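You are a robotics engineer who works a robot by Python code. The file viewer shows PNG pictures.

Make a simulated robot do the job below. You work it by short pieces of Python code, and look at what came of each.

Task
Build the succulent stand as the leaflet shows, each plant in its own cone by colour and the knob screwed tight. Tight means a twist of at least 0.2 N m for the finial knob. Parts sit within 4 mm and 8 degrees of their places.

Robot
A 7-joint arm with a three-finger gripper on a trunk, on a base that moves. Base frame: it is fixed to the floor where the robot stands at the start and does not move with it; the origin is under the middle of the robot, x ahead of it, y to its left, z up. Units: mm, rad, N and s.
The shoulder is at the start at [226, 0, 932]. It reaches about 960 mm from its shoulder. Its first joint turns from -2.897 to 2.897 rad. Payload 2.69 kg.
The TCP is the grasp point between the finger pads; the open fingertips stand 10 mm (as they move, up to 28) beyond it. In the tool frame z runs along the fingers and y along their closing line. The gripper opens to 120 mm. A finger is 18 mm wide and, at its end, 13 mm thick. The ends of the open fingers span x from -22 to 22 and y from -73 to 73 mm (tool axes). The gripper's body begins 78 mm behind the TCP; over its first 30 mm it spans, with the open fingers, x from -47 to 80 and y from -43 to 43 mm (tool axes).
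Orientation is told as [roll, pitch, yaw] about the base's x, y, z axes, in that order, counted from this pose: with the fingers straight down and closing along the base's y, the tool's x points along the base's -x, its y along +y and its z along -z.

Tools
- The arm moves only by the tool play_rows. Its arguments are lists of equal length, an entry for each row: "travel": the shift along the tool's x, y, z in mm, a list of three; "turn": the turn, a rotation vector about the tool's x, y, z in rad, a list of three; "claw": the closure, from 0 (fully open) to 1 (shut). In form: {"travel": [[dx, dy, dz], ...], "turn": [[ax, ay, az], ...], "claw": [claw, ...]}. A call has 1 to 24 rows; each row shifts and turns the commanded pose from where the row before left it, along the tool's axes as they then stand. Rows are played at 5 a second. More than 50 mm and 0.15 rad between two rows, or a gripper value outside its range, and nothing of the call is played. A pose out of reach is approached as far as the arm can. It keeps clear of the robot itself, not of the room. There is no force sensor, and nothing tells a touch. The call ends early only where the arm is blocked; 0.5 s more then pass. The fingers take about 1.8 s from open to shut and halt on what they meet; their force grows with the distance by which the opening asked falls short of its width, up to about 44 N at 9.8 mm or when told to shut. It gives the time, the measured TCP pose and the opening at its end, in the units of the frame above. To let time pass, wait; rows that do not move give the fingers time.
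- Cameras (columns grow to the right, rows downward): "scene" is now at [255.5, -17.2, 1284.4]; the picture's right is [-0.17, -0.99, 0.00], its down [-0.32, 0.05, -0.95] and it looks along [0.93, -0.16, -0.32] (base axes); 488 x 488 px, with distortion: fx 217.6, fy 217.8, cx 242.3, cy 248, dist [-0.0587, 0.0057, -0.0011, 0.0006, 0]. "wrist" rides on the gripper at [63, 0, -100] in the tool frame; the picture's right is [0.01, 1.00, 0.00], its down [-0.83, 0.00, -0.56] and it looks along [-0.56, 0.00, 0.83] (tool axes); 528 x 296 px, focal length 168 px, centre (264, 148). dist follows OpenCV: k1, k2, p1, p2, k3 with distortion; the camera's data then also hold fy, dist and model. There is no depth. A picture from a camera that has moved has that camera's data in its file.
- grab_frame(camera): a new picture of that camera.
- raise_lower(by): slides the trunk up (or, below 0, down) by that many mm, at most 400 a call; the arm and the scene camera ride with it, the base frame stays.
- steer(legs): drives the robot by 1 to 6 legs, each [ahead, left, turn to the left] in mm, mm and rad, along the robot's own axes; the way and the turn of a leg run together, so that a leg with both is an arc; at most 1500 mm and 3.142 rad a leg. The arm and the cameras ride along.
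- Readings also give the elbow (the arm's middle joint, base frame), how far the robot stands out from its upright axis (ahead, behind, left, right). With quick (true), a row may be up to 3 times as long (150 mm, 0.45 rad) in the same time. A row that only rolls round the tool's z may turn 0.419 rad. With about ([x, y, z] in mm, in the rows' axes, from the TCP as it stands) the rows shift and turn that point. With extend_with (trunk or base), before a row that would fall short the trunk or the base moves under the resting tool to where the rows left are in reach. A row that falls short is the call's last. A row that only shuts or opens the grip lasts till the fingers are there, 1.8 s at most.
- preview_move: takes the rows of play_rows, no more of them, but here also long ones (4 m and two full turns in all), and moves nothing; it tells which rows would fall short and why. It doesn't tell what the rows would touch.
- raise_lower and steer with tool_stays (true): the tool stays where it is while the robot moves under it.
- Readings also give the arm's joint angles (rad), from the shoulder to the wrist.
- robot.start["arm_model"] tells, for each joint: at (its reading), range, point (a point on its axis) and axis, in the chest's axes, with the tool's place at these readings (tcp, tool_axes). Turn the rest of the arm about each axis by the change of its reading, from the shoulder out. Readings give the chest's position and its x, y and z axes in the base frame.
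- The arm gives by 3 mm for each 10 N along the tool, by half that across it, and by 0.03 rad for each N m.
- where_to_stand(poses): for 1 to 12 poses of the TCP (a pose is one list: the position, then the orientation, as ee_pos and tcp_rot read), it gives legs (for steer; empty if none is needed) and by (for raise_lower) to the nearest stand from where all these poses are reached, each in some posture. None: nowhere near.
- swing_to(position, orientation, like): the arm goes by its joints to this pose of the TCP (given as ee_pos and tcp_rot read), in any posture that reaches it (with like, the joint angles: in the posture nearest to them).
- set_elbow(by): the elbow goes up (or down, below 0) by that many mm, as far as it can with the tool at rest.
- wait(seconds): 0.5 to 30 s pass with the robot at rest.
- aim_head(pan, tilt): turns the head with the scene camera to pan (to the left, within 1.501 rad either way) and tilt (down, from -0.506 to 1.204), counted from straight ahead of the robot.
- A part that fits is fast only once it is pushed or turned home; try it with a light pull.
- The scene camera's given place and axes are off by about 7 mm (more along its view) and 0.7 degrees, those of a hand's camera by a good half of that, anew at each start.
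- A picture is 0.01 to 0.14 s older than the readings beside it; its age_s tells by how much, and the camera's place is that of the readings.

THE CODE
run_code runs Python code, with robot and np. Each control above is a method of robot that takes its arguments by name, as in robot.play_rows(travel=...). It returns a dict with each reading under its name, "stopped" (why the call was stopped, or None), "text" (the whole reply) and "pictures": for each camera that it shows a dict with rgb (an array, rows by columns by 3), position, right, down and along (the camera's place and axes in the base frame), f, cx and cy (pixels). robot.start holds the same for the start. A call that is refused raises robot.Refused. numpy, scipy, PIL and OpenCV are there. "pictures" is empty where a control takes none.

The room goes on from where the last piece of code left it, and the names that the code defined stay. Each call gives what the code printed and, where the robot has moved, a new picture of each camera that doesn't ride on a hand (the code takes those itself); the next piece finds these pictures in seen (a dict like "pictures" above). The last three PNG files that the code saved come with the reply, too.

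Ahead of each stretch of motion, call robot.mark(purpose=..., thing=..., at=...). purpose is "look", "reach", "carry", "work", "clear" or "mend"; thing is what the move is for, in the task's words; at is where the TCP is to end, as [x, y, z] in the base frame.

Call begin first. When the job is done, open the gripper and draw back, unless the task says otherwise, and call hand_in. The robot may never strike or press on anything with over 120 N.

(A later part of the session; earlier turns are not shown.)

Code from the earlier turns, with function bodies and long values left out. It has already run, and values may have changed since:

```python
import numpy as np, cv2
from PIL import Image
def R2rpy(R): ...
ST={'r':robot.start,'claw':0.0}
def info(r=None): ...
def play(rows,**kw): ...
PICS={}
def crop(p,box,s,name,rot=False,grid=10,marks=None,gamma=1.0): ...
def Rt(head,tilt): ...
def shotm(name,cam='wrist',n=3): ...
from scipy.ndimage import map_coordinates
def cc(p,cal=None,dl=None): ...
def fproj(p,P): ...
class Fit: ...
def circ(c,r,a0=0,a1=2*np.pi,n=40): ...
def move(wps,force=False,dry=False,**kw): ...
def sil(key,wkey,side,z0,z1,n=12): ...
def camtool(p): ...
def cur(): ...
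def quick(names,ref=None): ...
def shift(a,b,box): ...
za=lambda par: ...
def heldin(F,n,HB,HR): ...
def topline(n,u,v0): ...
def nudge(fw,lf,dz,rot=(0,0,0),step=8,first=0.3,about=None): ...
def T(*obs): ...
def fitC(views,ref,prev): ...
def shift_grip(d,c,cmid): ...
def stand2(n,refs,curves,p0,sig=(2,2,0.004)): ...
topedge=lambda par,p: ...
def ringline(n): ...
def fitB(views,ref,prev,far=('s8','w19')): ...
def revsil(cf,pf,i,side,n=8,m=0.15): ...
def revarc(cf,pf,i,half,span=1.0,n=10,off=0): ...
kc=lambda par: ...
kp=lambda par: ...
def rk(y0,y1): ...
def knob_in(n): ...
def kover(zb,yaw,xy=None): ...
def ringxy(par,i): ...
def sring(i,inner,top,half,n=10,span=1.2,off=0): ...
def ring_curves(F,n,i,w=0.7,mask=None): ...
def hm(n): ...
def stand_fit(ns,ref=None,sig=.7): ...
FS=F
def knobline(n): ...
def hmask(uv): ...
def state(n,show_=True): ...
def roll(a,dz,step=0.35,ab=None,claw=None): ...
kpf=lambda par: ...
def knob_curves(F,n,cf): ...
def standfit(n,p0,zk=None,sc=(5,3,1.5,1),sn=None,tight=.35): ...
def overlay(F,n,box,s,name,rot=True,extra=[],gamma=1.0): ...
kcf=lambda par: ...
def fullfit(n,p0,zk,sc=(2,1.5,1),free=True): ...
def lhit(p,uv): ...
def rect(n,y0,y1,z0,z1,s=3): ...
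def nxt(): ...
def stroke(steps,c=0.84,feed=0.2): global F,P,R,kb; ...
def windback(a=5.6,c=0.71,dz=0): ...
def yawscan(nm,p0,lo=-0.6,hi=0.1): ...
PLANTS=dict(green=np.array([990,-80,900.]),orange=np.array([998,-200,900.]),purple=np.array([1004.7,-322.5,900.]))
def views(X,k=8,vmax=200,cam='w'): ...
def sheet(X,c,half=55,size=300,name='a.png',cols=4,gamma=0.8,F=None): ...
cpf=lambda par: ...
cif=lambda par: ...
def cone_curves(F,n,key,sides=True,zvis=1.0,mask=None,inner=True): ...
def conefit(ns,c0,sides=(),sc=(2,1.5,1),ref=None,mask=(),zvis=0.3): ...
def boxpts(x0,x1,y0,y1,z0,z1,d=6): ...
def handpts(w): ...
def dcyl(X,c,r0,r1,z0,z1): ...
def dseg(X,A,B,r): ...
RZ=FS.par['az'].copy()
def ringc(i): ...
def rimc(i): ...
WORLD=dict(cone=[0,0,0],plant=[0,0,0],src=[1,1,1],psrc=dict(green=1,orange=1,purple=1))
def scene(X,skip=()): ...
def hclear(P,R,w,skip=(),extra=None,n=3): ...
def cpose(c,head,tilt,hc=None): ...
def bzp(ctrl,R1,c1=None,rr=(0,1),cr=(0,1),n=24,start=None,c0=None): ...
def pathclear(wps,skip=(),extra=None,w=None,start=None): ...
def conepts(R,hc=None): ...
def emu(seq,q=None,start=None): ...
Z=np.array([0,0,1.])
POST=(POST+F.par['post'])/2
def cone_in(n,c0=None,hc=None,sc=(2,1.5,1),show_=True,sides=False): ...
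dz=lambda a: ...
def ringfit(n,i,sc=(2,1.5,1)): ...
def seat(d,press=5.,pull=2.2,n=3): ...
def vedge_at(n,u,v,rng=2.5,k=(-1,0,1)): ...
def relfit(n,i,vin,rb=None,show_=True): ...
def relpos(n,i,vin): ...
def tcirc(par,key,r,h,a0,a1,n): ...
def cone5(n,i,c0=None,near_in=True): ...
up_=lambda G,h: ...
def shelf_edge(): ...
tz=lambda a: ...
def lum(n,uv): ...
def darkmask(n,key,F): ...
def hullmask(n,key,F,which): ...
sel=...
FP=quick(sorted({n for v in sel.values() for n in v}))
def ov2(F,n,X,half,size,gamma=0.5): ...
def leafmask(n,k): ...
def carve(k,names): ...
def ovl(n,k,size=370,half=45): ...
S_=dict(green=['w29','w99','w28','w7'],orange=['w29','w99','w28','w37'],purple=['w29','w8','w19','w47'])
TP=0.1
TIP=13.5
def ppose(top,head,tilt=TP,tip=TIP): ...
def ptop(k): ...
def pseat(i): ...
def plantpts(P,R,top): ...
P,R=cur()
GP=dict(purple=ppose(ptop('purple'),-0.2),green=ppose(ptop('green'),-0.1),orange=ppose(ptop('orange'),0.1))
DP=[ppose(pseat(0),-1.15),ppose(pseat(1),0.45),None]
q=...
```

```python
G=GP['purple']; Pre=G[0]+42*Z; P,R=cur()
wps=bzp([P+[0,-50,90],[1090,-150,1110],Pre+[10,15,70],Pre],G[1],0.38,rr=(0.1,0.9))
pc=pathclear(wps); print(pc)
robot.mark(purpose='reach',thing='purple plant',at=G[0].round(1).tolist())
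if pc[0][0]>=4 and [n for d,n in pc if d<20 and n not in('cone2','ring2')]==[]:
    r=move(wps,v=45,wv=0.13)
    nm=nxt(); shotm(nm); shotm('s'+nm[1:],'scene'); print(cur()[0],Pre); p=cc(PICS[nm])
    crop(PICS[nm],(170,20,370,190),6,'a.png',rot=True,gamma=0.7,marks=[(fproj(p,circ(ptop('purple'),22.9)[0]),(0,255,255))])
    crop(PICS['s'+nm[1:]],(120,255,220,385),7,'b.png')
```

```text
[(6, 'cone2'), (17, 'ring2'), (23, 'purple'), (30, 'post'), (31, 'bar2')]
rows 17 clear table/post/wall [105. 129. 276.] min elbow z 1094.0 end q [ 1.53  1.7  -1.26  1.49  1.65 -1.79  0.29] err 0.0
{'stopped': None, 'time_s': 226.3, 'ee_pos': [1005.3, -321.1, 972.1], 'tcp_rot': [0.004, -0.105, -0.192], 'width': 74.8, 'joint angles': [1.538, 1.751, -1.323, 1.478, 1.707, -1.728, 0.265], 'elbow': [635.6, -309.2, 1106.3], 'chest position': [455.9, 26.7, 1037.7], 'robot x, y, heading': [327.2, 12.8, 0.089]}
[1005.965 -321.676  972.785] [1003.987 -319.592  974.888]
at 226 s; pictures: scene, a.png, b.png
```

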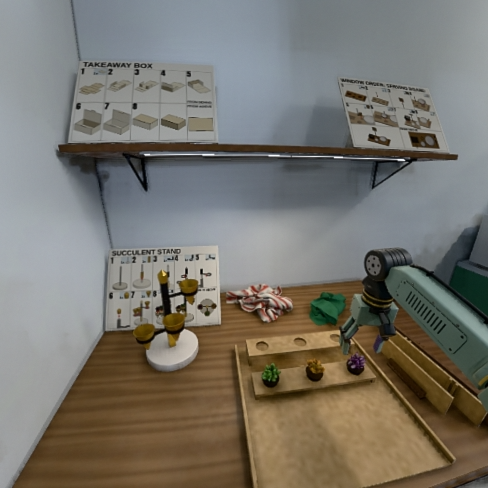

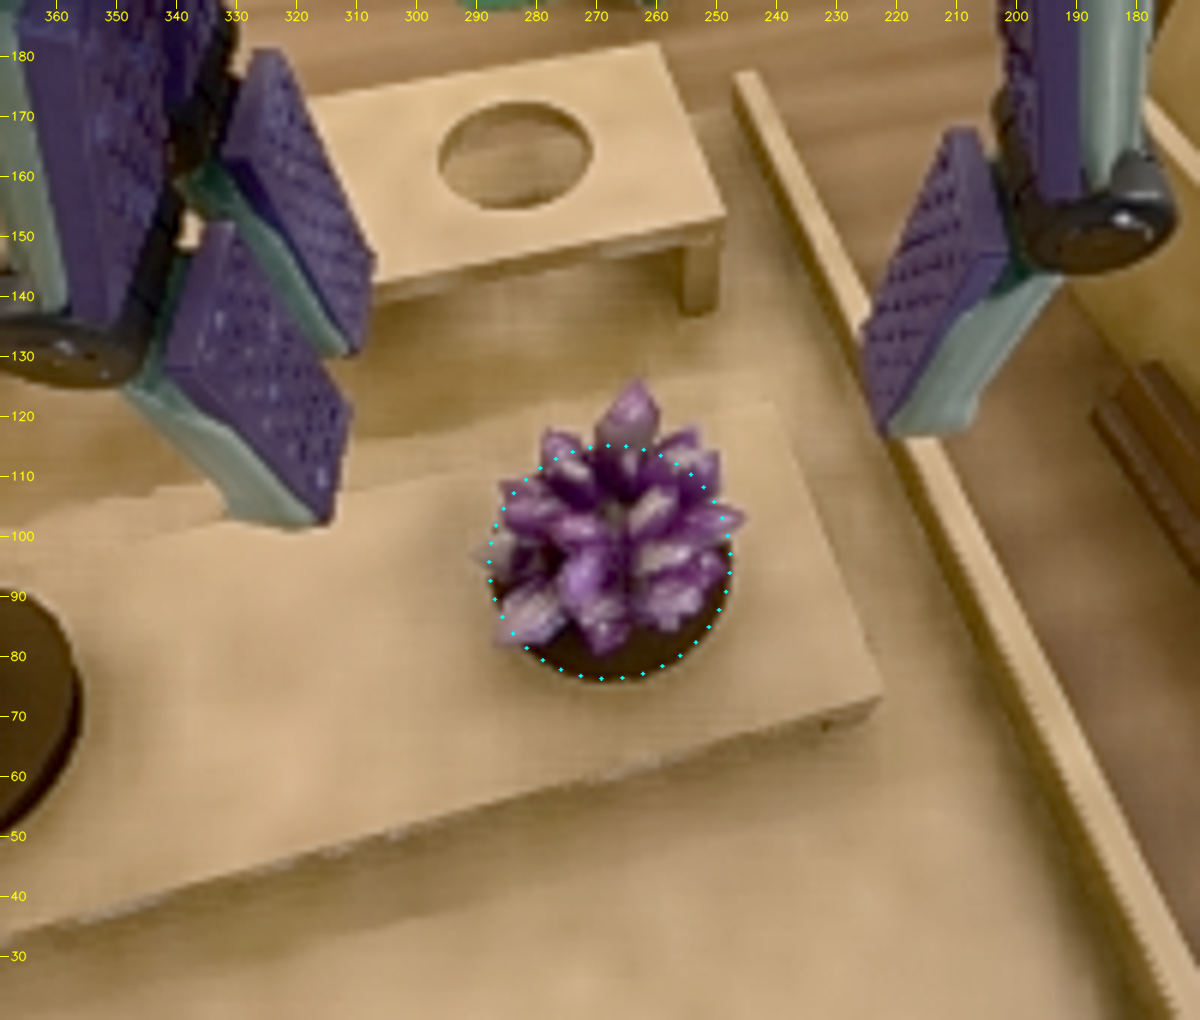

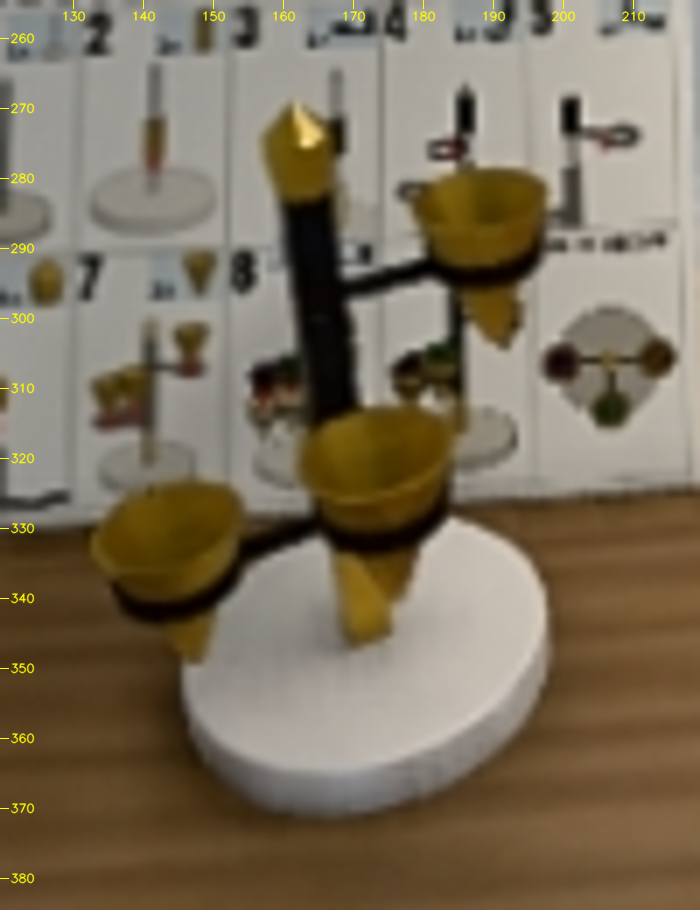

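```python
def plugfit(n,top,sc=(2,1.5,1),zsig=None,show_=True):
    F=quick([n],n); F.add('t',top,[20,20,20 if zsig is None else zsig])
    def m(uv):
        p=F.cam(F.par,n); c=fproj(p,F.par['t'])[0]; d=uv-c; d/=np.linalg.norm(d,axis=1)[:,None]
        return (lum(n,uv-2.0*d)<48)&(lum(n,uv+2.0*d)>lum(n,uv-2.0*d)+22)
    F.curve(n,revarc(lambda par:par['t'],lambda par:[(22.93,0)],0,'near',2.2,50),rng=1.3,thr=12,mask=m)
    F.solve(sc,show=False); Pt,Rt_=camtool(PICS[n]); v=Rt_.T@(F.par['t']-Pt)
    if show_: print(n,'plug top',F.par['t'].round(1),'+-',F.sd['t'].round(2),'in tool',v.round(2),'pts',int(F.cur[0]['ok'].sum()))
    return F,F.par['t'].copy(),v
Fp,t,v=plugfit(nm,ptop('purple'),zsig=0.7)
G=ppose(np.r_[(t[:2]+PLANTS['purple'][:2])/2,892.],-0.2)
r=move([(G[0]+0.4*(Pre-cur()[0])*[-1,-1,0],G[1],0.45)],v=16)
nm=nxt(); shotm(nm); Fp,t,v=plugfit(nm,ptop('purple'),zsig=0.7); overlay(Fp,nm,(190,60,350,190),7,'a.png',gamma=0.7); print(cur()[0],G[0])
```

```text
w122 plug top [1005.4 -319.7  892.4] +- [0.2  0.13 0.63] in tool [ 9.21  1.46 79.89] pts 32
rows 4 clear table/post/wall [126. 469. 655.] min elbow z 1091.0 end q [ 1.56  1.7  -1.37  1.53  1.66 -1.68  0.29] err 0.0
{'stopped': None, 'time_s': 227.9, 'ee_pos': [1003.9, -319.7, 934.5], 'tcp_rot': [0.001, -0.105, -0.2], 'width': 65.4, 'joint angles': [1.562, 1.705, -1.368, 1.541, 1.672, -1.676, 0.295], 'elbow': [624.9, -316.6, 1092.7], 'chest position': [454.9, 25.8, 1036.4], 'robot x, y, heading': [327.2, 12.8, 0.089]}
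w123 plug top [1002.4 -319.6  892.4] +- [0.23 0.12 0.56] in tool [ 2.52  0.56 41.89] pts 35
[1000.486 -319.894  934.337] [1003.569 -319.642  932.888]
at 228 s; pictures: scene, a.png
```

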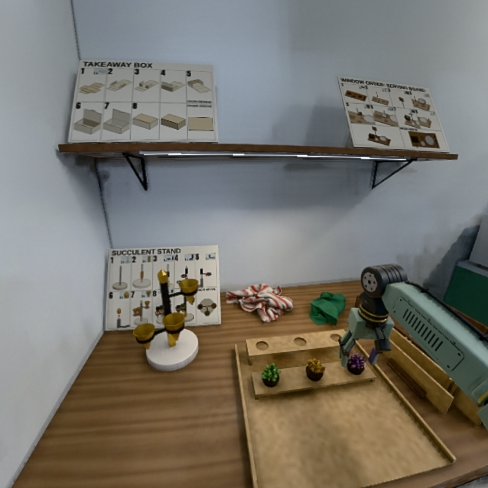

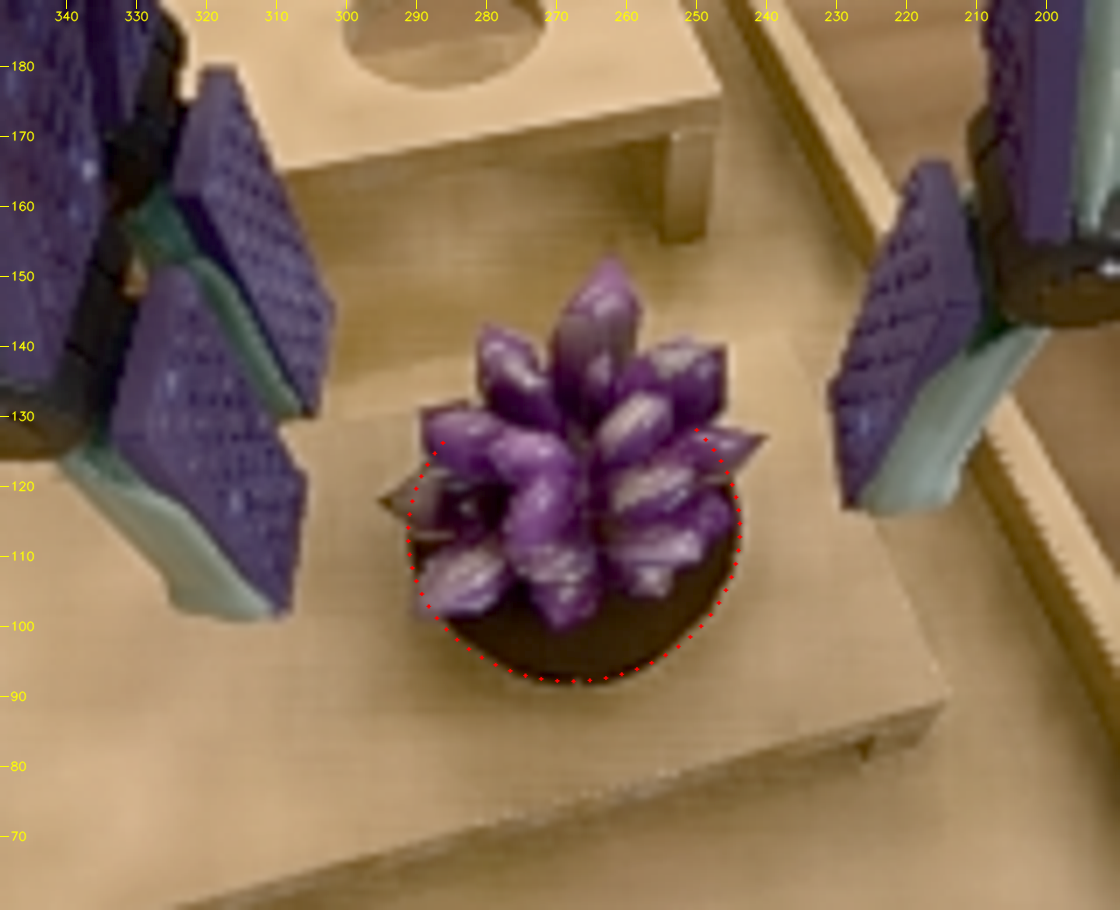

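```python
r=play(dict(travel=[[0.5,0,1.3],[0,0,0]],turn=[[0,0,0]]*2,claw=[0.55,0.64])); info()
n0=nm; nm=nxt(); shotm(nm); Fp,t,v=plugfit(nm,t,zsig=0.7); overlay(Fp,nm,(190,60,350,190),7,'a.png',gamma=0.7)
```

```text
{'stopped': None, 'time_s': 228.8, 'ee_pos': [1003.0, -318.6, 931.6], 'tcp_rot': [0.0, -0.105, -0.2], 'width': 47.2, 'joint angles': [1.562, 1.702, -1.37, 1.545, 1.669, -1.674, 0.298], 'elbow': [625.5, -314.5, 1090.0], 'chest position': [454.9, 25.8, 1036.4], 'robot x, y, heading': [327.2, 12.8, 0.089]}
w124 plug top [1005.  -319.2  891.7] +- [0.24 0.12 0.52] in tool [ 1.6  -0.06 41.06] pts 38
at 229 s; pictures: scene, a.png
```

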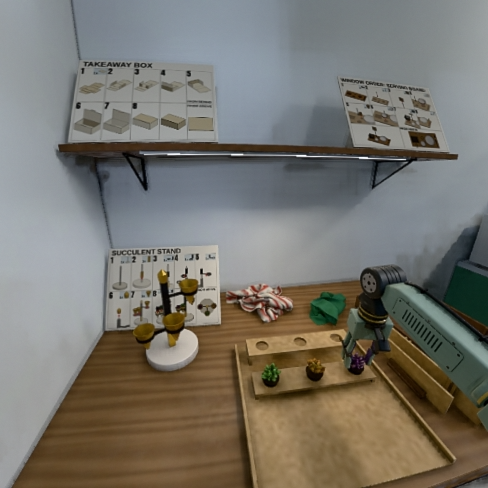

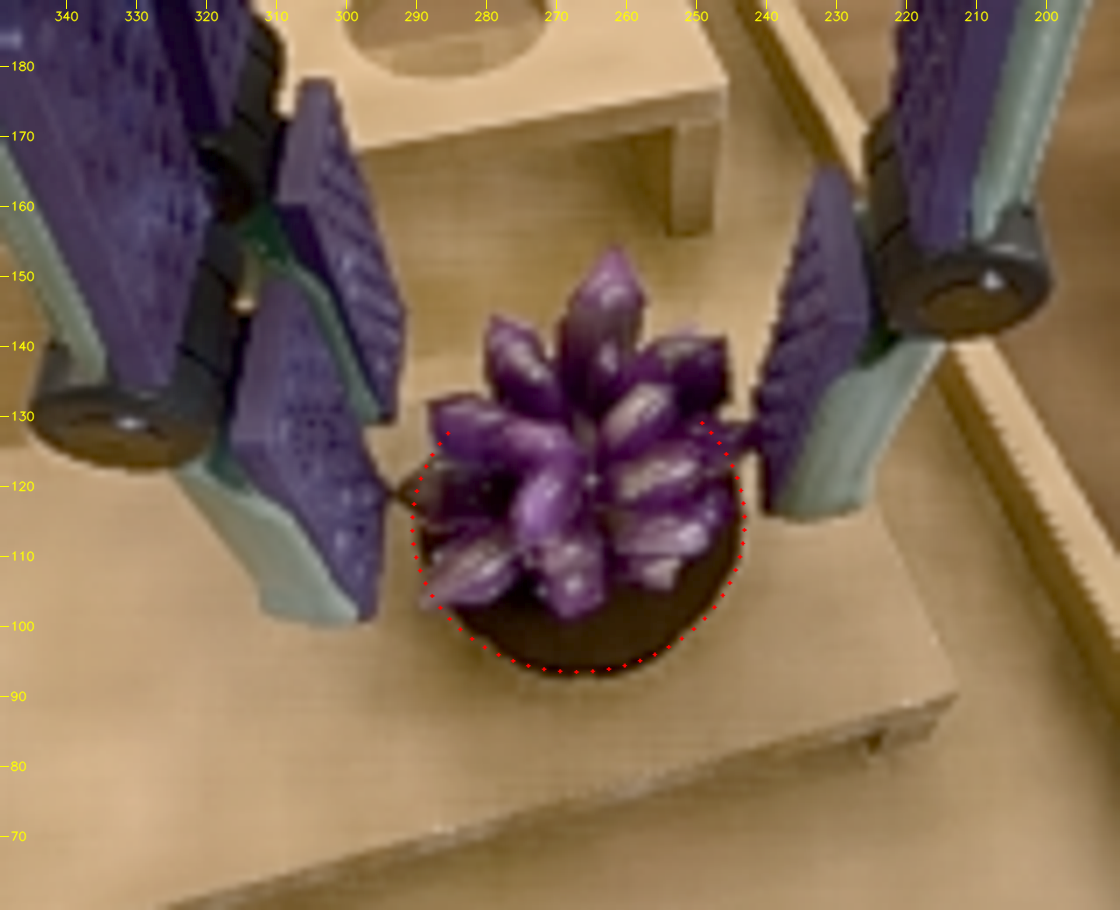

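```python
robot.mark(purpose='carry',thing='purple plant to the left cone',at=DP[0][0].round(1).tolist())
P,R=cur(); vin=v.copy()
r=move([(P+38*Z,R)],v=16)
n0=nm; nm=nxt(); shotm(nm); Pt,Rt_=cur(); Fp,t,v=plugfit(nm,Pt+Rt_@vin); overlay(Fp,nm,(190,60,350,190),7,'a.png',gamma=0.7)
print(shift(n0,nm,(250,105,285,135)),shift(n0,nm,(255,135,280,148)))
```

```text
rows 4 clear table/post/wall [130. 469. 656.] min elbow z 1094.0 end q [ 1.55  1.75 -1.33  1.5   1.71 -1.72  0.28] err 0.0
{'stopped': None, 'time_s': 230.1, 'ee_pos': [1005.0, -318.4, 969.8], 'tcp_rot': [0.001, -0.103, -0.2], 'width': 47.2, 'joint angles': [1.543, 1.754, -1.332, 1.494, 1.712, -1.719, 0.283], 'elbow': [631.1, -309.0, 1113.2], 'chest position': [454.0, 25.4, 1036.3], 'robot x, y, heading': [327.2, 12.8, 0.089]}
w125 plug top [1007.9 -319.6  928.1] +- [0.32 0.12 0.86] in tool [ 0.52 -0.16 43.34] pts 38
(array([0.05, 0.  ]), 0.99) (array([-0.36, -0.21]), 0.882)
at 230 s; pictures: scene, a.png
```

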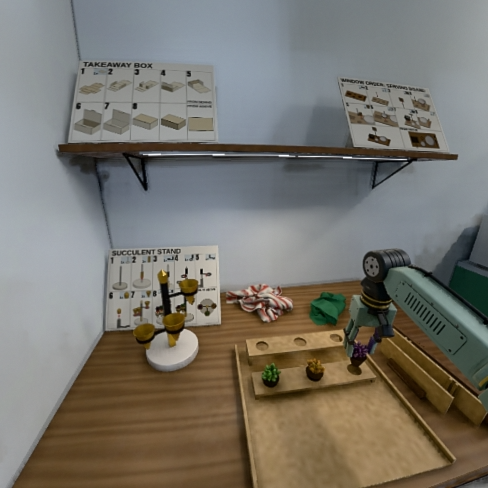

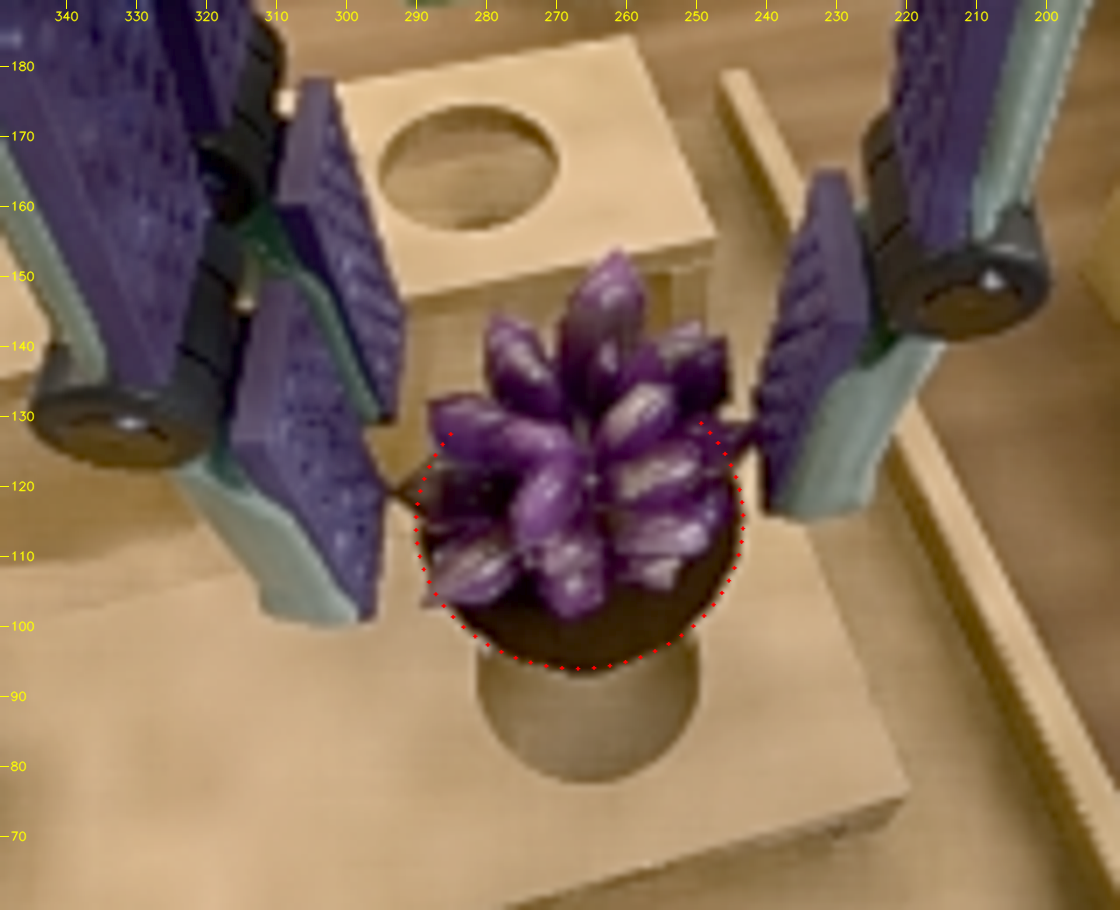

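```python
shotm('s'+nm[1:],'scene'); p=cc(PICS['s'+nm[1:]]); P,R=cur(); top=P+R@vin
crop(PICS['s'+nm[1:]],(335,330,385,385),14,'a.png',gamma=0.6,marks=[(fproj(p,circ(top,22.9)[0]),(0,255,255),'l'),(fproj(p,circ(top-34*Z,10.3)[0]),(0,255,255),'l')])
WORLD['psrc']['purple']=0
Rd=Rt(-1.1,TP); D=(pseat(0)-Rd@vin,Rd); PreD=D[0]+54*Z; EX=plantpts(P,R,top)
wps=bzp([P+[-30,40,90],[915,20,1050],[990,315,1075],PreD+[-30,12,18],PreD],Rd,rr=(0.05,0.9))
print(pathclear(wps,extra=EX,w=48)); print(np.array([w[0] for w in wps[1::2]]).round()); move(wps,dry=True,v=42)
```

```text
[(10, 'cone0'), (19, 'cone1'), (20, 'orange'), (23, 'post'), (25, 'rackF')]
[[ 988. -278. 1006.]
 [ 977. -225. 1024.]
 [ 970. -169. 1035.]
 [ 967. -113. 1043.]
 [ 966.  -56. 1049.]
 [ 969.    1. 1053.]
 [ 975.   58. 1057.]
 [ 985.  114. 1060.]
 [1000.  169. 1063.]
 [1023.  221. 1064.]
 [1059.  264. 1062.]
 [1112.  269. 1049.]]
   [ 1.55  1.77 -1.31  1.53  1.74 -1.74  0.31] 0.0 [ 626. -310. 1118.] [164. 467. 655.]
   [ 1.57  1.84 -1.24  1.7   1.83 -1.76  0.6 ] 0.0 [ 619. -305. 1143.] [176. 411. 607.]
   [ 1.53  1.91 -1.2   1.84  1.92 -1.75  0.93] 0.0 [ 631. -293. 1169.] [176. 343. 525.]
   [ 1.44  2.   -1.19  1.91  2.01 -1.71  1.24] 0.0 [ 658. -271. 1198.] [176. 276. 443.]
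   [ 1.29  2.1  -1.22  1.93  2.09 -1.67  1.53] 0.0 [ 696. -236. 1229.] [176. 213. 360.]
   [ 1.07  2.16 -1.28  1.87  2.12 -1.66  1.79] 0.0 [ 745. -189. 1246.] [176. 156. 280.]
   [ 0.8   2.16 -1.36  1.73  2.1  -1.7   2.03] 0.0 [ 800. -130. 1244.] [176. 112. 201.]
   [ 0.52  2.16 -1.49  1.5   2.07 -1.74  2.17] 0.0 [ 839.  -57. 1238.] [175.  89. 130.]
   [ 0.28  2.09 -1.62  1.16  1.99 -1.78  2.09] 0.0 [ 868.   12. 1214.] [145.  69.  95.]
   [ 0.25  2.07 -1.65  1.09  1.96 -1.78  2.04] 0.0 [ 872.   20. 1207.] [140.  57. 100.]
rows 18 clear table/post/wall [140.  57.  95.] min elbow z 1118.0 end q [ 0.25  2.07 -1.65  1.09  1.96 -1.78  2.04] err 0.0
every row is in reach
at 230 s; pictures: scene, a.png
```

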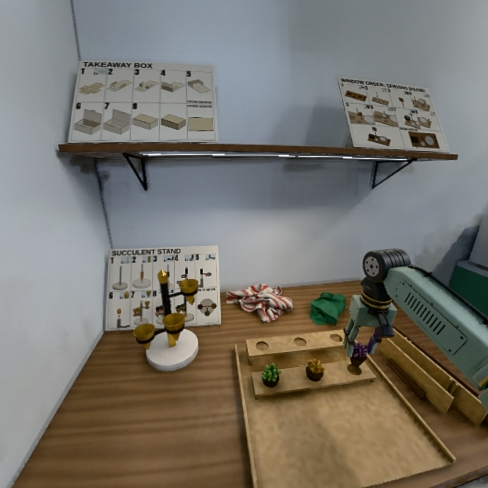

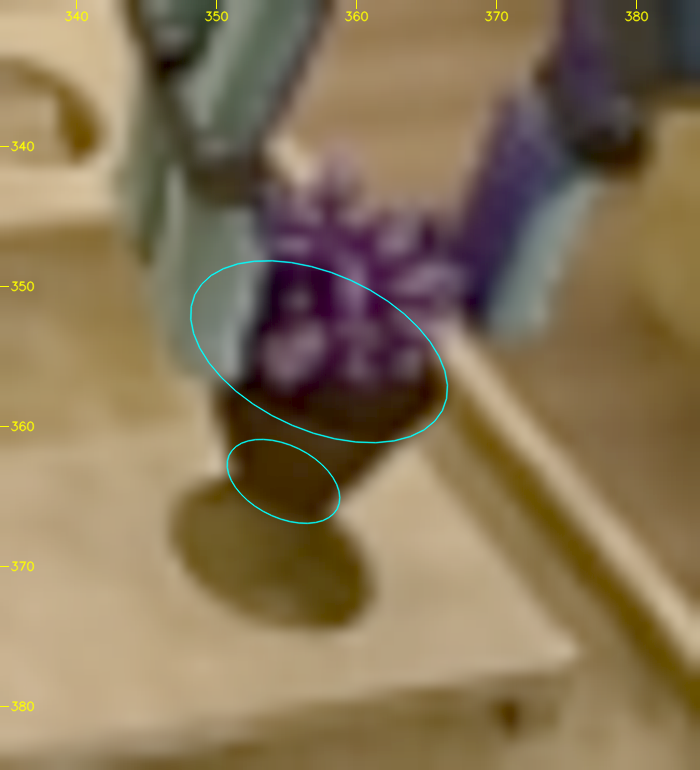

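```python
wps=bzp([P+[-32,35,100],[910,20,1050],[975,330,1078],PreD+[-32,16,20],PreD],Rd,rr=(0.05,0.9)); print(pathclear(wps,extra=EX,w=48))
r=move(wps,v=42)
nm=nxt(); shotm(nm); print('slip',shift(n0,nm,(250,105,285,135)))
def rimfit(n,i,sc=(2,1.5,1),span=1.25):
    F=quick([n],n); F.add('c',rimc(i),[5,5,0.7]); cf=lambda par:par['c']; pf=lambda par:[(29.9,0),(26.7,0)]
    F.curve(n,revarc(cf,pf,0,'near',span,20),rng=1.3,thr=12); F.curve(n,revarc(cf,pf,1,'near',span+0.2,20),rng=1.3,thr=12)
    F.solve(sc,show=False); print('rim',i,F.par['c'].round(1),'model',rimc(i).round(1)); return F
Fr=rimfit(nm,0); P,R=cur(); print(P,PreD,R2rpy(R),'plug',P+R@vin)
overlay(Fr,nm,(170,30,370,200),6,'a.png',extra=[circ(P+R@vin,22.9)[0],circ(np.r_[POST[:2],873.4],79.6)[0]],gamma=0.7)
```

```text
[(10, 'cone0'), (23, 'post'), (25, 'cone1'), (25, 'orange'), (26, 'rackF')]
rows 18 clear table/post/wall [139.  57.  93.] min elbow z 1118.0 end q [ 0.25  2.07 -1.64  1.09  1.96 -1.78  2.04] err 0.0
{'stopped': None, 'time_s': 234.1, 'ee_pos': [1117.6, 269.4, 1041.6], 'tcp_rot': [-0.01, -0.103, -1.101], 'width': 47.2, 'joint angles': [0.239, 1.991, -1.543, 1.072, 1.845, -1.848, 2.054], 'elbow': [885.3, 24.3, 1187.9], 'chest position': [454.8, 25.8, 1037.9], 'robot x, y, heading': [327.2, 12.8, 0.089]}
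slip (array([-0.02, -0.53]), 0.746)
rim 0 [1112.1  268.8  964.2] model [1112.7  266.8  964.4]
[1115.848  271.306 1043.322] [1111.578  269.096 1049.214] [-0.009 -0.104 -1.101] plug [1116.669  268.725 1002.323]
at 234 s; pictures: scene, a.png
```

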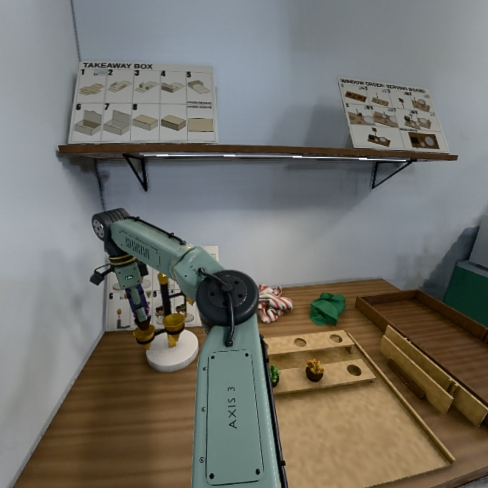

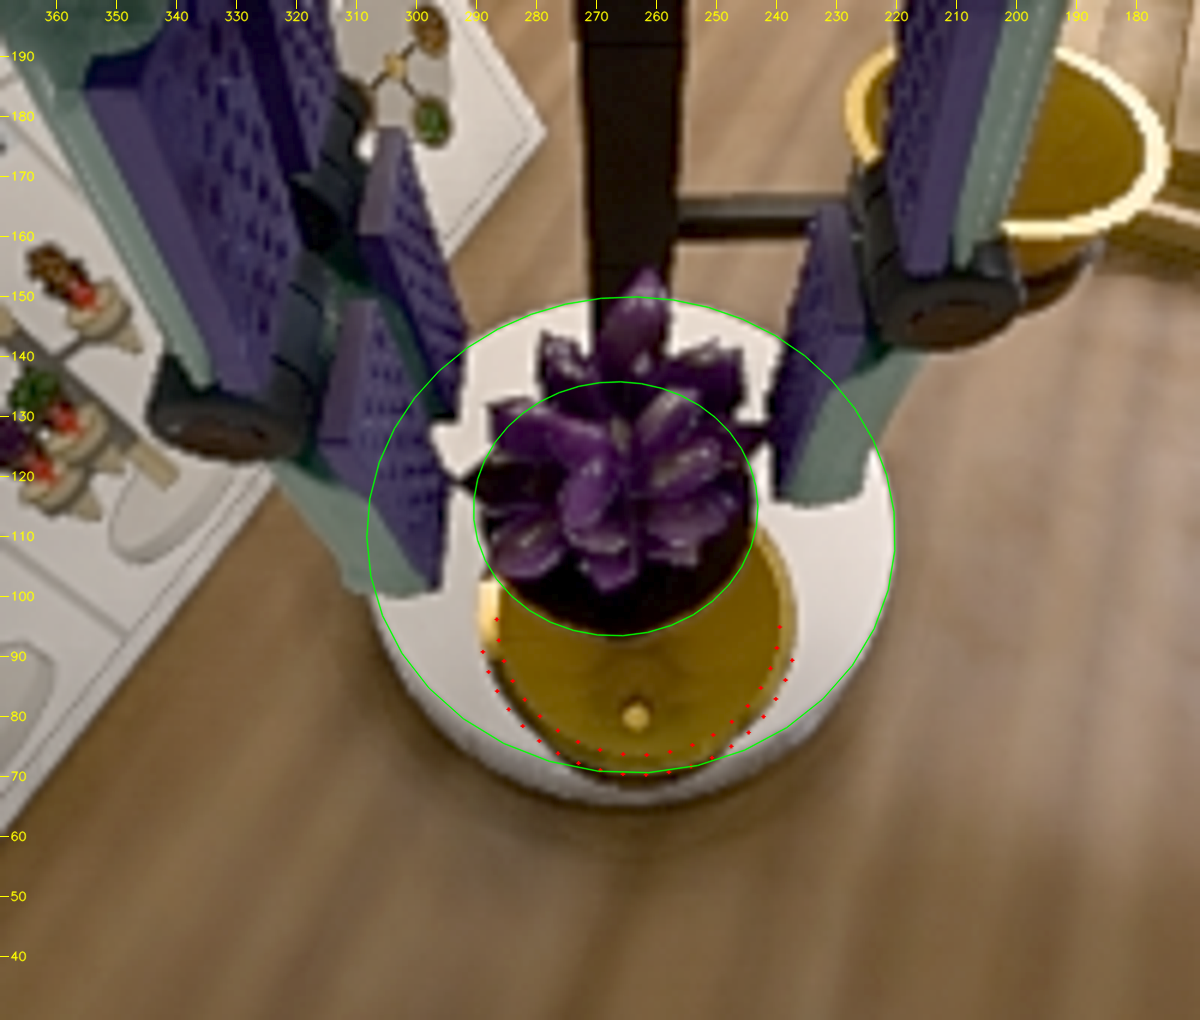

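```python
def standcone(n,i,sc=(2,1.5,1),disc_mask=None):
    """stand pose in this picture's own camera frame, from disc, post and cone rims"""
    F=Fit(); F.add('dl_'+n,np.zeros(6),[1e-3]*3+[1.,1.,1.]); F.add('post',POST,[5,5,0.003]); F.add('dz',[0.],2.0)
    for k in('disc','ay','az','L','aw'): F.add(k,FS.par[k],[0.003]*3 if k=='ay' else 0.03)
    F.curve(n,lambda par,p:circ([par['post'][0],par['post'][1],par['disc'][1]+par['dz'][0]],par['disc'][0],0,6.2,70),rng=1.3,thr=25,mask=lambda uv:np.maximum.reduce([lum(n,uv+d) for d in([2,0],[-2,0],[0,2],[0,-2])])>150)
    for sd in(1,-1): F.curve(n,sil('post','aw',sd,rimc(i)[2]+25,rimc(i)[2]+60 if i<2 else 1095,12),rng=1.3,thr=25)
    for j in range(3):
        if j==i:
            for off in(1.45,-1.45): F.curve(n,revarc((lambda j:lambda par:np.r_[ringxy(par,j),par['az'][j]+29+par['dz'][0]])(j),lambda par:[(29.9,0)],0,'near',0.25,6,off=off),rng=1.2,thr=12)
    F.solve(sc,show=False); c=np.r_[ringxy(F.par,i),RZ[i]+29+F.par['dz'][0]]; print('post',F.par['post'].round(2),'dz',F.par['dz'].round(2),'rim',c.round(1),'model',rimc(i).round(1),F.par['dl_'+n][3:].round(2)); return F,c
Fs,c=standcone(nm,0)
overlay(Fs,nm,(200,50,330,200),7,'a.png',extra=[circ(c,29.9)[0],circ(c,26.7)[0],circ(c-66*Z,2)[0]],gamma=0.7)
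```

```text
post [1146.44  204.75    0.49] dz [1.15] rim [1112.4  268.3  965.6] model [1112.7  266.8  964.4] [ 0.   -0.52 -0.17]
at 234 s; pictures: a.png
```

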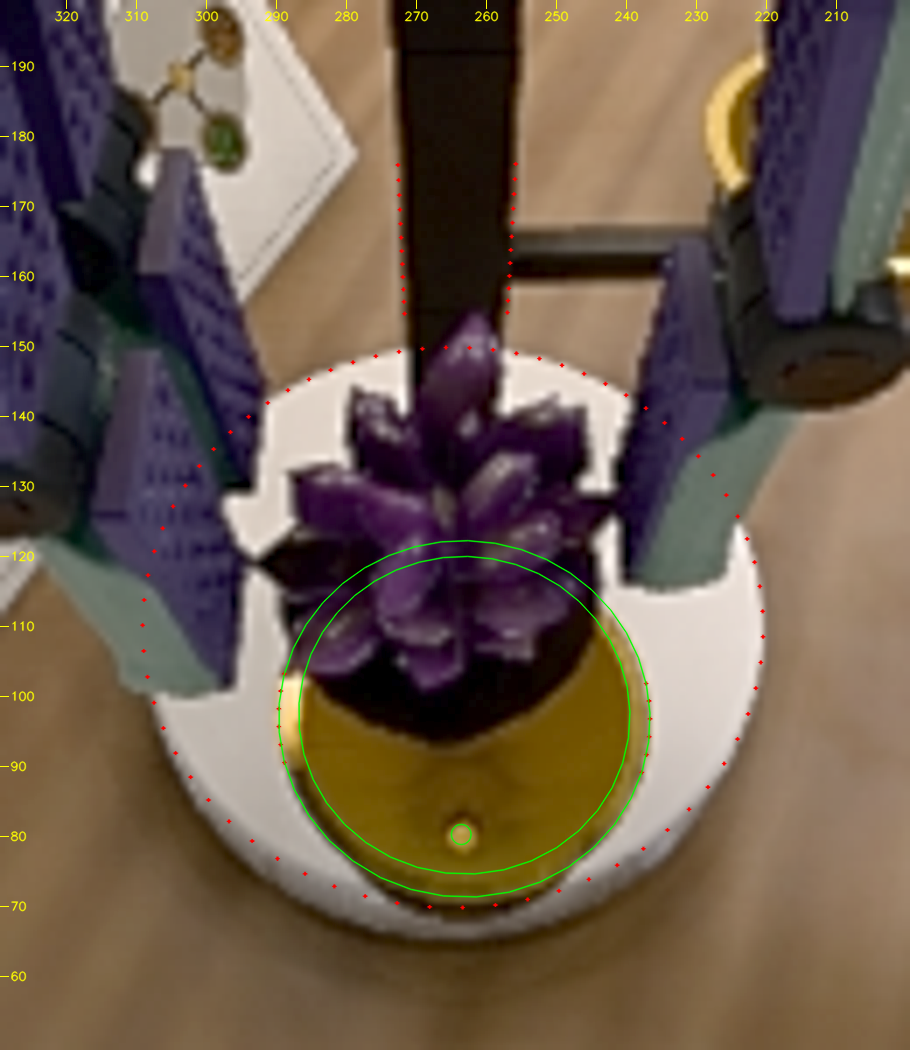

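```python
P,R=cur(); d=c-10.2*Z-(P+R@vin); print(d)
r=move([(P+[d[0]*0.85,d[1],d[2]*0.45],R),(P+d*[0.85,1,1]+6*Z,R)],v=13)
nm=nxt(); shotm(nm); Fs,c=standcone(nm,0); P,R=cur(); print('plug-seat',(P+R@vin-c+10.2*Z).round(2),R2rpy(R))
overlay(Fs,nm,(200,50,330,200),7,'a.png',extra=[circ(c,29.9)[0],circ(P+R@vin,22.9)[0]],gamma=0.7)
```

```text
[ -4.296  -0.417 -46.972]
rows 5 clear table/post/wall [117.  34.  99.] min elbow z 1169.0 end q [ 0.28  1.94 -1.56  1.18  1.83 -1.78  2.11] err 0.0
{'stopped': None, 'time_s': 235.5, 'ee_pos': [1110.9, 268.6, 1003.2], 'tcp_rot': [-0.008, -0.103, -1.105], 'width': 47.2, 'joint angles': [0.286, 1.951, -1.562, 1.189, 1.838, -1.778, 2.114], 'elbow': [889.3, 4.0, 1174.4], 'chest position': [454.8, 25.8, 1037.6], 'robot x, y, heading': [327.2, 12.8, 0.089]}
post [1145.73  203.93    0.49] dz [1.03] rim [1111.6  267.5  965.4] model [1112.7  266.8  964.4] [ 0.09 -0.35 -0.03]
plug-seat [-1.06 -0.96  6.97] [-0.006 -0.105 -1.103]
at 236 s; pictures: scene, a.png
```

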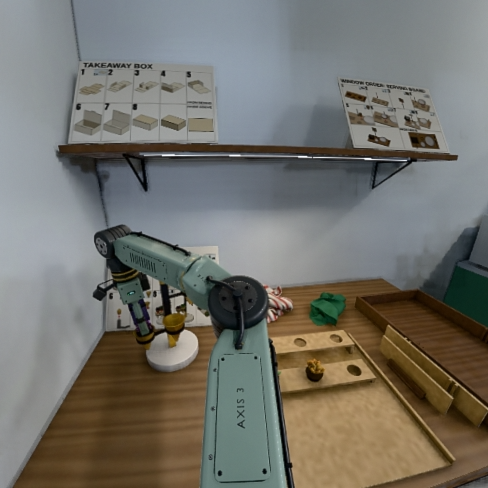

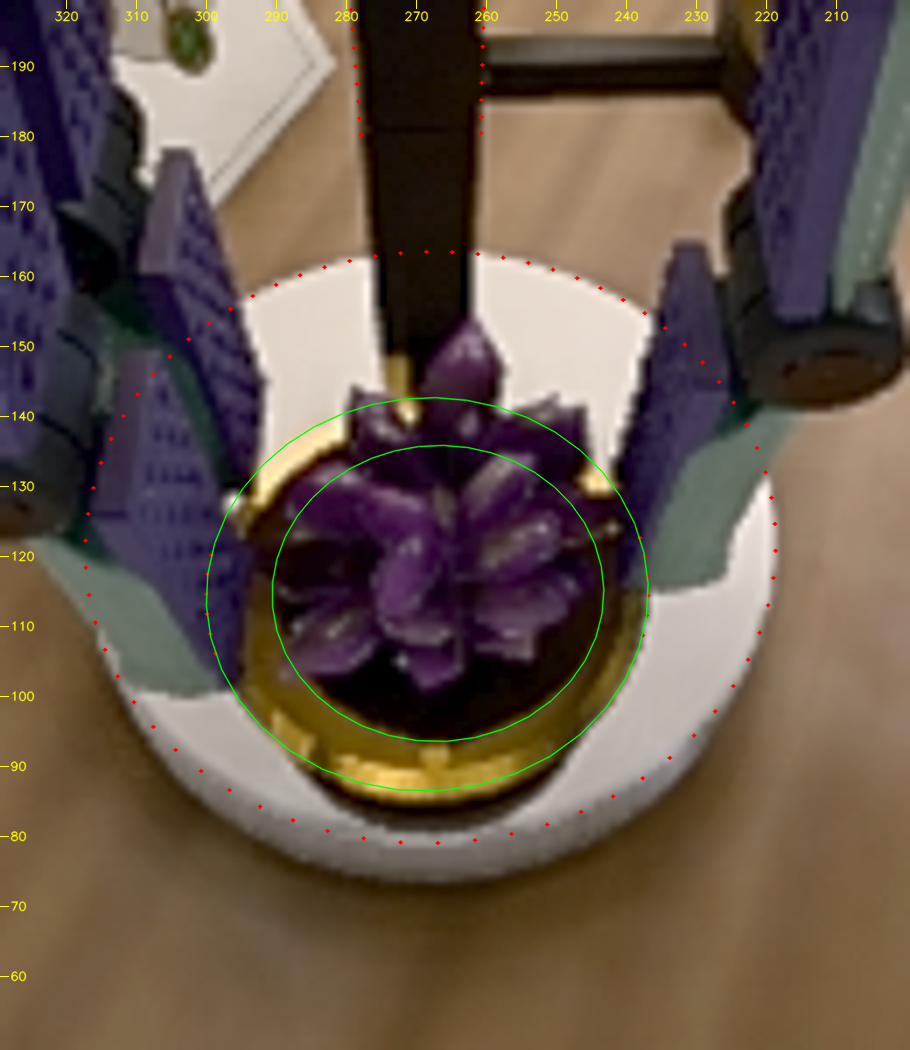

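```python
P,R=cur(); tz=lambda a:(R.T@np.array(a,float)).tolist(); z0=P[2]
r=play(dict(travel=[tz([0.5,0.7,-3.8]),tz([0.2,0.3,-3.6]),tz([0,0,-2.6]),[0,0,0]],turn=[[0,0,0]]*4,claw=[ST['claw']]*4)); info()
n1=nm; nm=nxt(); shotm(nm); Fs,c=standcone(nm,0); P,R=cur(); print('moved',P[2]-z0,'plug-seat',(P+R@vin-c+10.2*Z).round(2),R2rpy(R),'slip',shift(n1,nm,(252,105,283,132)))
overlay(Fs,nm,(200,50,330,200),7,'a.png',extra=[circ(c,29.9)[0],circ(P+R@vin,22.9)[0]],gamma=0.6)
```

```text
{'stopped': None, 'time_s': 236.4, 'ee_pos': [1112.6, 269.9, 996.7], 'tcp_rot': [-0.005, -0.105, -1.105], 'width': 47.2, 'joint angles': [0.288, 1.939, -1.564, 1.199, 1.827, -1.766, 2.119], 'elbow': [892.3, 5.8, 1169.0], 'chest position': [454.6, 25.8, 1037.7], 'robot x, y, heading': [327.2, 12.8, 0.089]}
post [1146.29  203.22    0.49] dz [0.23] rim [1112.3  266.8  964.6] model [1112.7  266.8  964.4] [ 0.01 -0.1   0.03]
moved -8.392205538610256 plug-seat [ 0.04  0.06 -0.63] [-0.003 -0.104 -1.105] slip (array([0.01, 0.08]), 0.967)
at 236 s; pictures: scene, a.png
```

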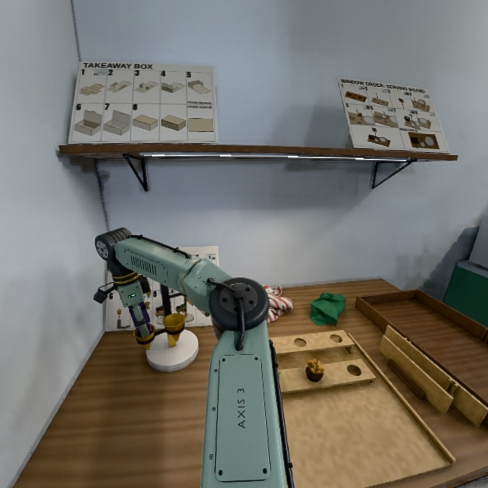

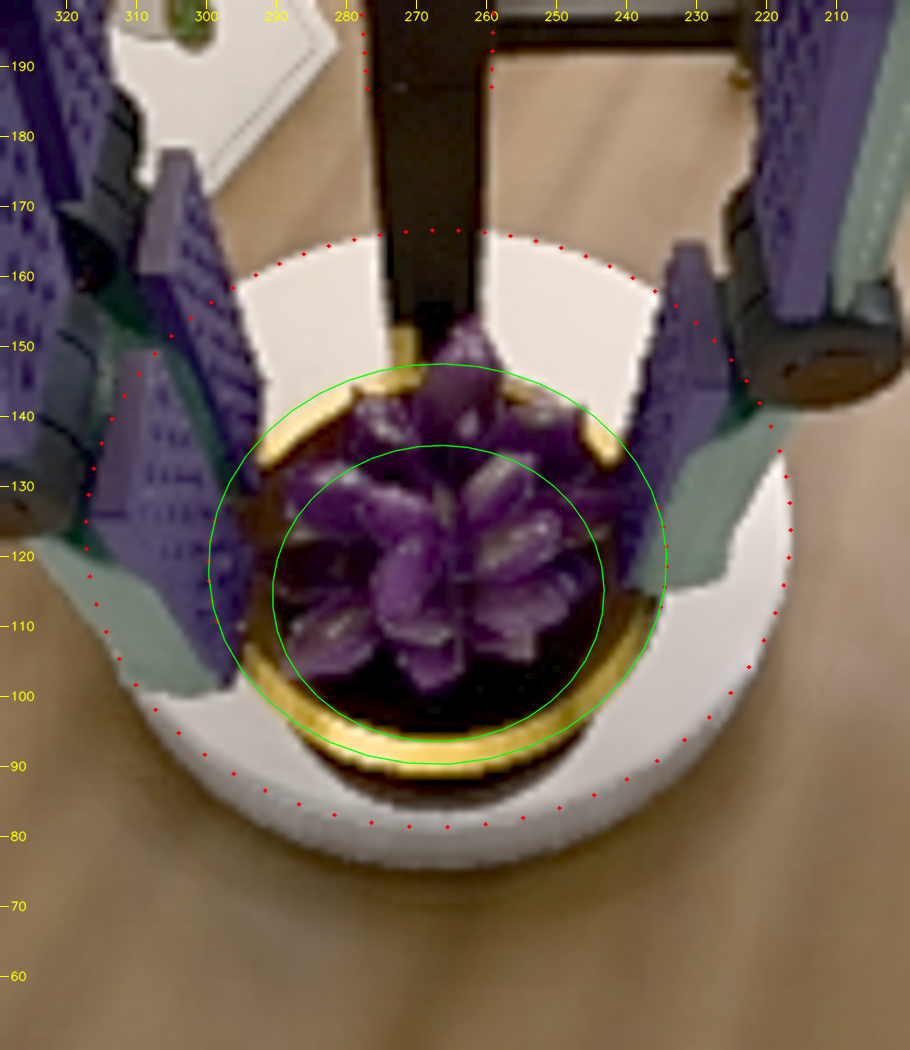

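```python
robot.mark(purpose='clear',thing='purple plant',at=(cur()[0]+[-20,30,45]).round(1).tolist())
r=play(dict(travel=[tz([0,0,2.0]),[0,0,0]],turn=[[0,0,0]]*2,claw=[ST['claw'],0.47])); info()
n1=nm; nm=nxt(); shotm(nm); print('plant',shift(n1,nm,(252,105,283,132)),'rim',shift(n1,nm,(252,82,283,96)))
Fb=cone5(nm,0); overlay(Fb,nm,(200,50,330,200),7,'a.png',gamma=0.6)
```

```text
{'stopped': None, 'time_s': 237.3, 'ee_pos': [1112.7, 269.7, 996.6], 'tcp_rot': [-0.005, -0.105, -1.105], 'width': 63.9, 'joint angles': [0.288, 1.939, -1.564, 1.199, 1.827, -1.766, 2.119], 'elbow': [892.3, 5.8, 1169.0], 'chest position': [454.8, 25.8, 1037.6], 'robot x, y, heading': [327.2, 12.8, 0.089]}
plant (array([ 0.26, -0.45]), 0.928) rim (array([ 0.01, -0.15]), 0.99)
w129 cone [1112.1  267.2  964.5] cone-ring (fw,left,up) [-0.47  0.31 29.2 ] tilt deg [-0.2 -0.2] +- [0.5 0.5]
at 237 s; pictures: scene, a.png
```

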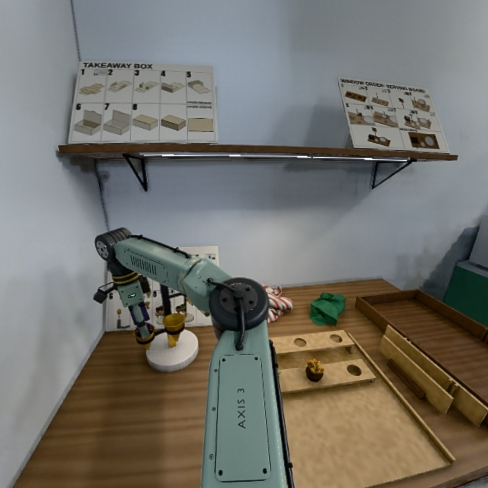

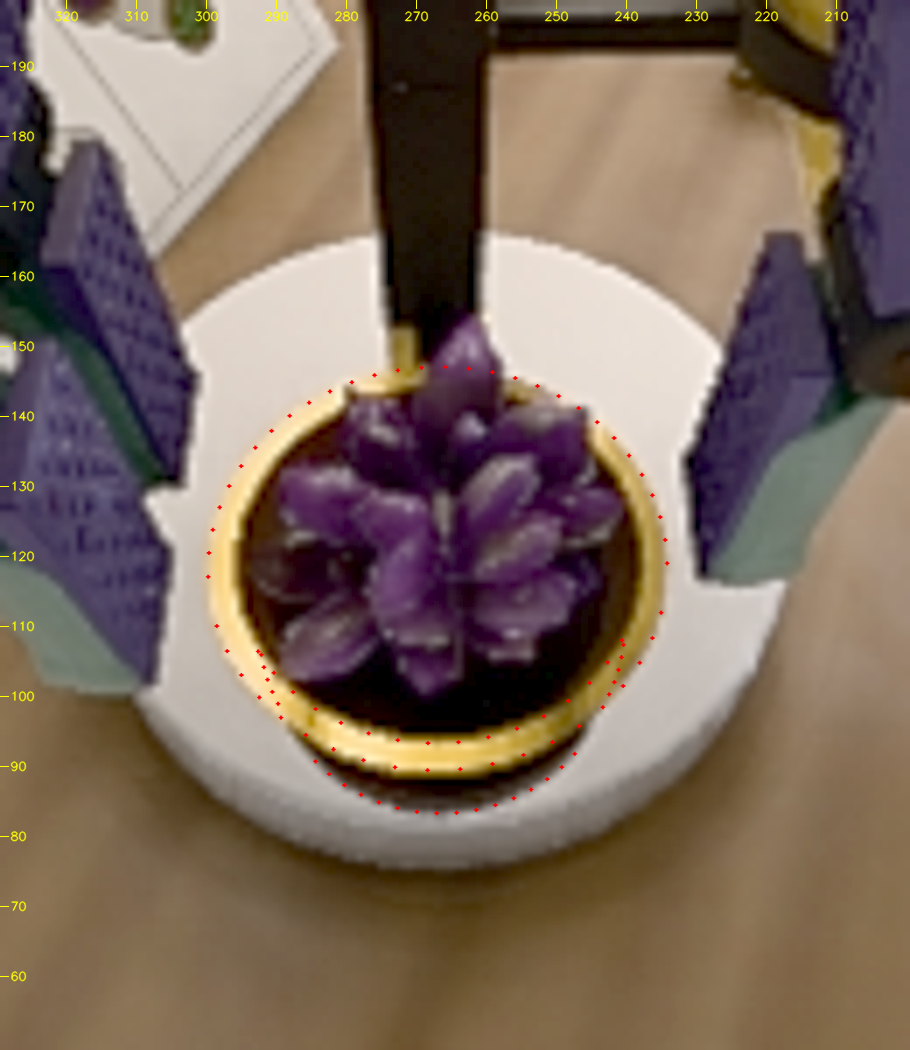

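```python
WORLD['plant'][0]=1
def gmask(n):
    a=np.asarray(PICS[n]['rgb'],float); r,g,b=a[...,0],a[...,1],a[...,2]
    return np.clip((g-r+12)/20.,0,1)
def carve(k,names,maskf,occl={},thr=0.35,tol=0):
    c=PLANTS[k]; g=np.arange(-34,34.1,1.); zs=np.arange(895,936.1,1.)
    X=np.array(np.meshgrid(g,g,zs,indexing='ij')).reshape(3,-1).T+[c[0],c[1],0]; bad=np.zeros(len(X))
    for n in names:
        p=FP.cam(FP.par,n) if 'dl_'+n in FP.par else cc(PICS[n]); m=maskf(n).astype(np.float32)
        uv0=fproj(p,c+[0,0,10])[0]; d=(c-p['position'])@p['along']; h=int(42*168/d*(1+abs(uv0[0]-264)/500))
        w=np.zeros_like(m); w[max(0,int(uv0[1])-h):int(uv0[1])+h,max(0,int(uv0[0])-h):int(uv0[0])+h]=1
        big=cv2.resize(m*w,None,fx=4,fy=4,interpolation=cv2.INTER_LINEAR)>thr
        nl,lab,st,ce=cv2.connectedComponentsWithStats(big.astype(np.uint8)); j=1+np.argmax(st[1:,4]); pts=np.argwhere(lab==j)[:,::-1]
        H=cv2.convexHull(pts.astype(np.int32)); hm_=np.zeros(big.shape,np.uint8); cv2.fillConvexPoly(hm_,H,1); hm_=cv2.dilate(hm_,np.ones((5,5),np.uint8))
        uv=(fproj(p,X)+0.5)*4-0.5; bad+=map_coordinates(hm_,[uv[:,1],uv[:,0]],order=0,mode='constant',cval=1)==0
    return X[bad<=tol]-[c[0],c[1],0]
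def support(V,heads):
    for h in heads:
        y=np.array([-np.sin(h),np.cos(h)]); x=-np.array([np.cos(h),np.sin(h)]); s=V[:,:2]@y; t=V[:,:2]@x; o=[]
        for sg,xl in((1,22),(-1,9)):
            k=np.abs(t)<=xl; top=(sg*s[k]).max(); m=k&(sg*s>top-1.0)
            k2=k&(V[:,2]>=906); top2=(sg*s[k2]).max(); m2=k2&(sg*s>top2-1.0)
            o.append('%s r=%.1f x=%.0f z=%.0f | above906 r=%.1f x=%.0f z=%.0f'%('pair' if sg>0 else 'thumb',top,t[m].mean(),V[m,2].mean(),top2,t[m2].mean(),V[m2,2].mean()))
        print('%.2f'%h,'   '.join(o))
def topview(V,name):
    ims=[]
    for z0,z1 in((895,902),(902,908),(908,914),(914,920),(920,936)):
        im=np.full((69*4,69*4,3),255,np.uint8); k=(V[:,2]>=z0)&(V[:,2]<z1)
        for x,y in np.unique(V[k,:2].round(),axis=0): cv2.rectangle(im,(int((34-y)*4),int((34-x)*4)),(int((34-y)*4+3),int((34-x)*4+3)),(0,150,0),-1)
        cv2.circle(im,(138,138),92,(255,0,0),1); cv2.putText(im,'%d-%d'%(z0,z1),(3,15),0,0.5,(0,0,0),1); ims.append(im)
    Image.fromarray(np.hstack(ims)).save(name)
VG=carve('green',['w7','w37','w99','w97','w46','w72','w80','w69','w59','w76'],gmask)
print(len(VG),VG[:,2].min(),VG[:,2].max()); topview(VG,'a.png'); support(VG,np.arange(-1.2,0.8,0.2))
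```

```text
3379 895.0 930.0
-1.20 pair r=25.4 x=1 z=908 | above906 r=25.4 x=1 z=908   thumb r=-8.4 x=-9 z=929 | above906 r=-8.4 x=-9 z=929
-1.00 pair r=25.3 x=-3 z=908 | above906 r=25.3 x=-3 z=908   thumb r=-9.9 x=-8 z=926 | above906 r=-9.9 x=-8 z=926
-0.80 pair r=24.2 x=-8 z=908 | above906 r=24.2 x=-8 z=908   thumb r=-13.6 x=-9 z=921 | above906 r=-13.6 x=-9 z=921
Traceback (most recent call last):
  File "code177", line 33, in <module>
    print(len(VG),VG[:,2].min(),VG[:,2].max()); topview(VG,'a.png'); support(VG,np.arange(-1.2,0.8,0.2))
                                                                     ~~~~~~~^^^^^^^^^^^^^^^^^^^^^^^^^^^^
  File "code177", line 21, in support
    k=np.abs(t)<=xl; top=(sg*s[k]).max(); m=k&(sg*s>top-1.0)
                         ~~~~~~~~~~~~~^^
ValueError: zero-size array to reduction operation maximum which has no identity
at 237 s; pictures: a.png
```

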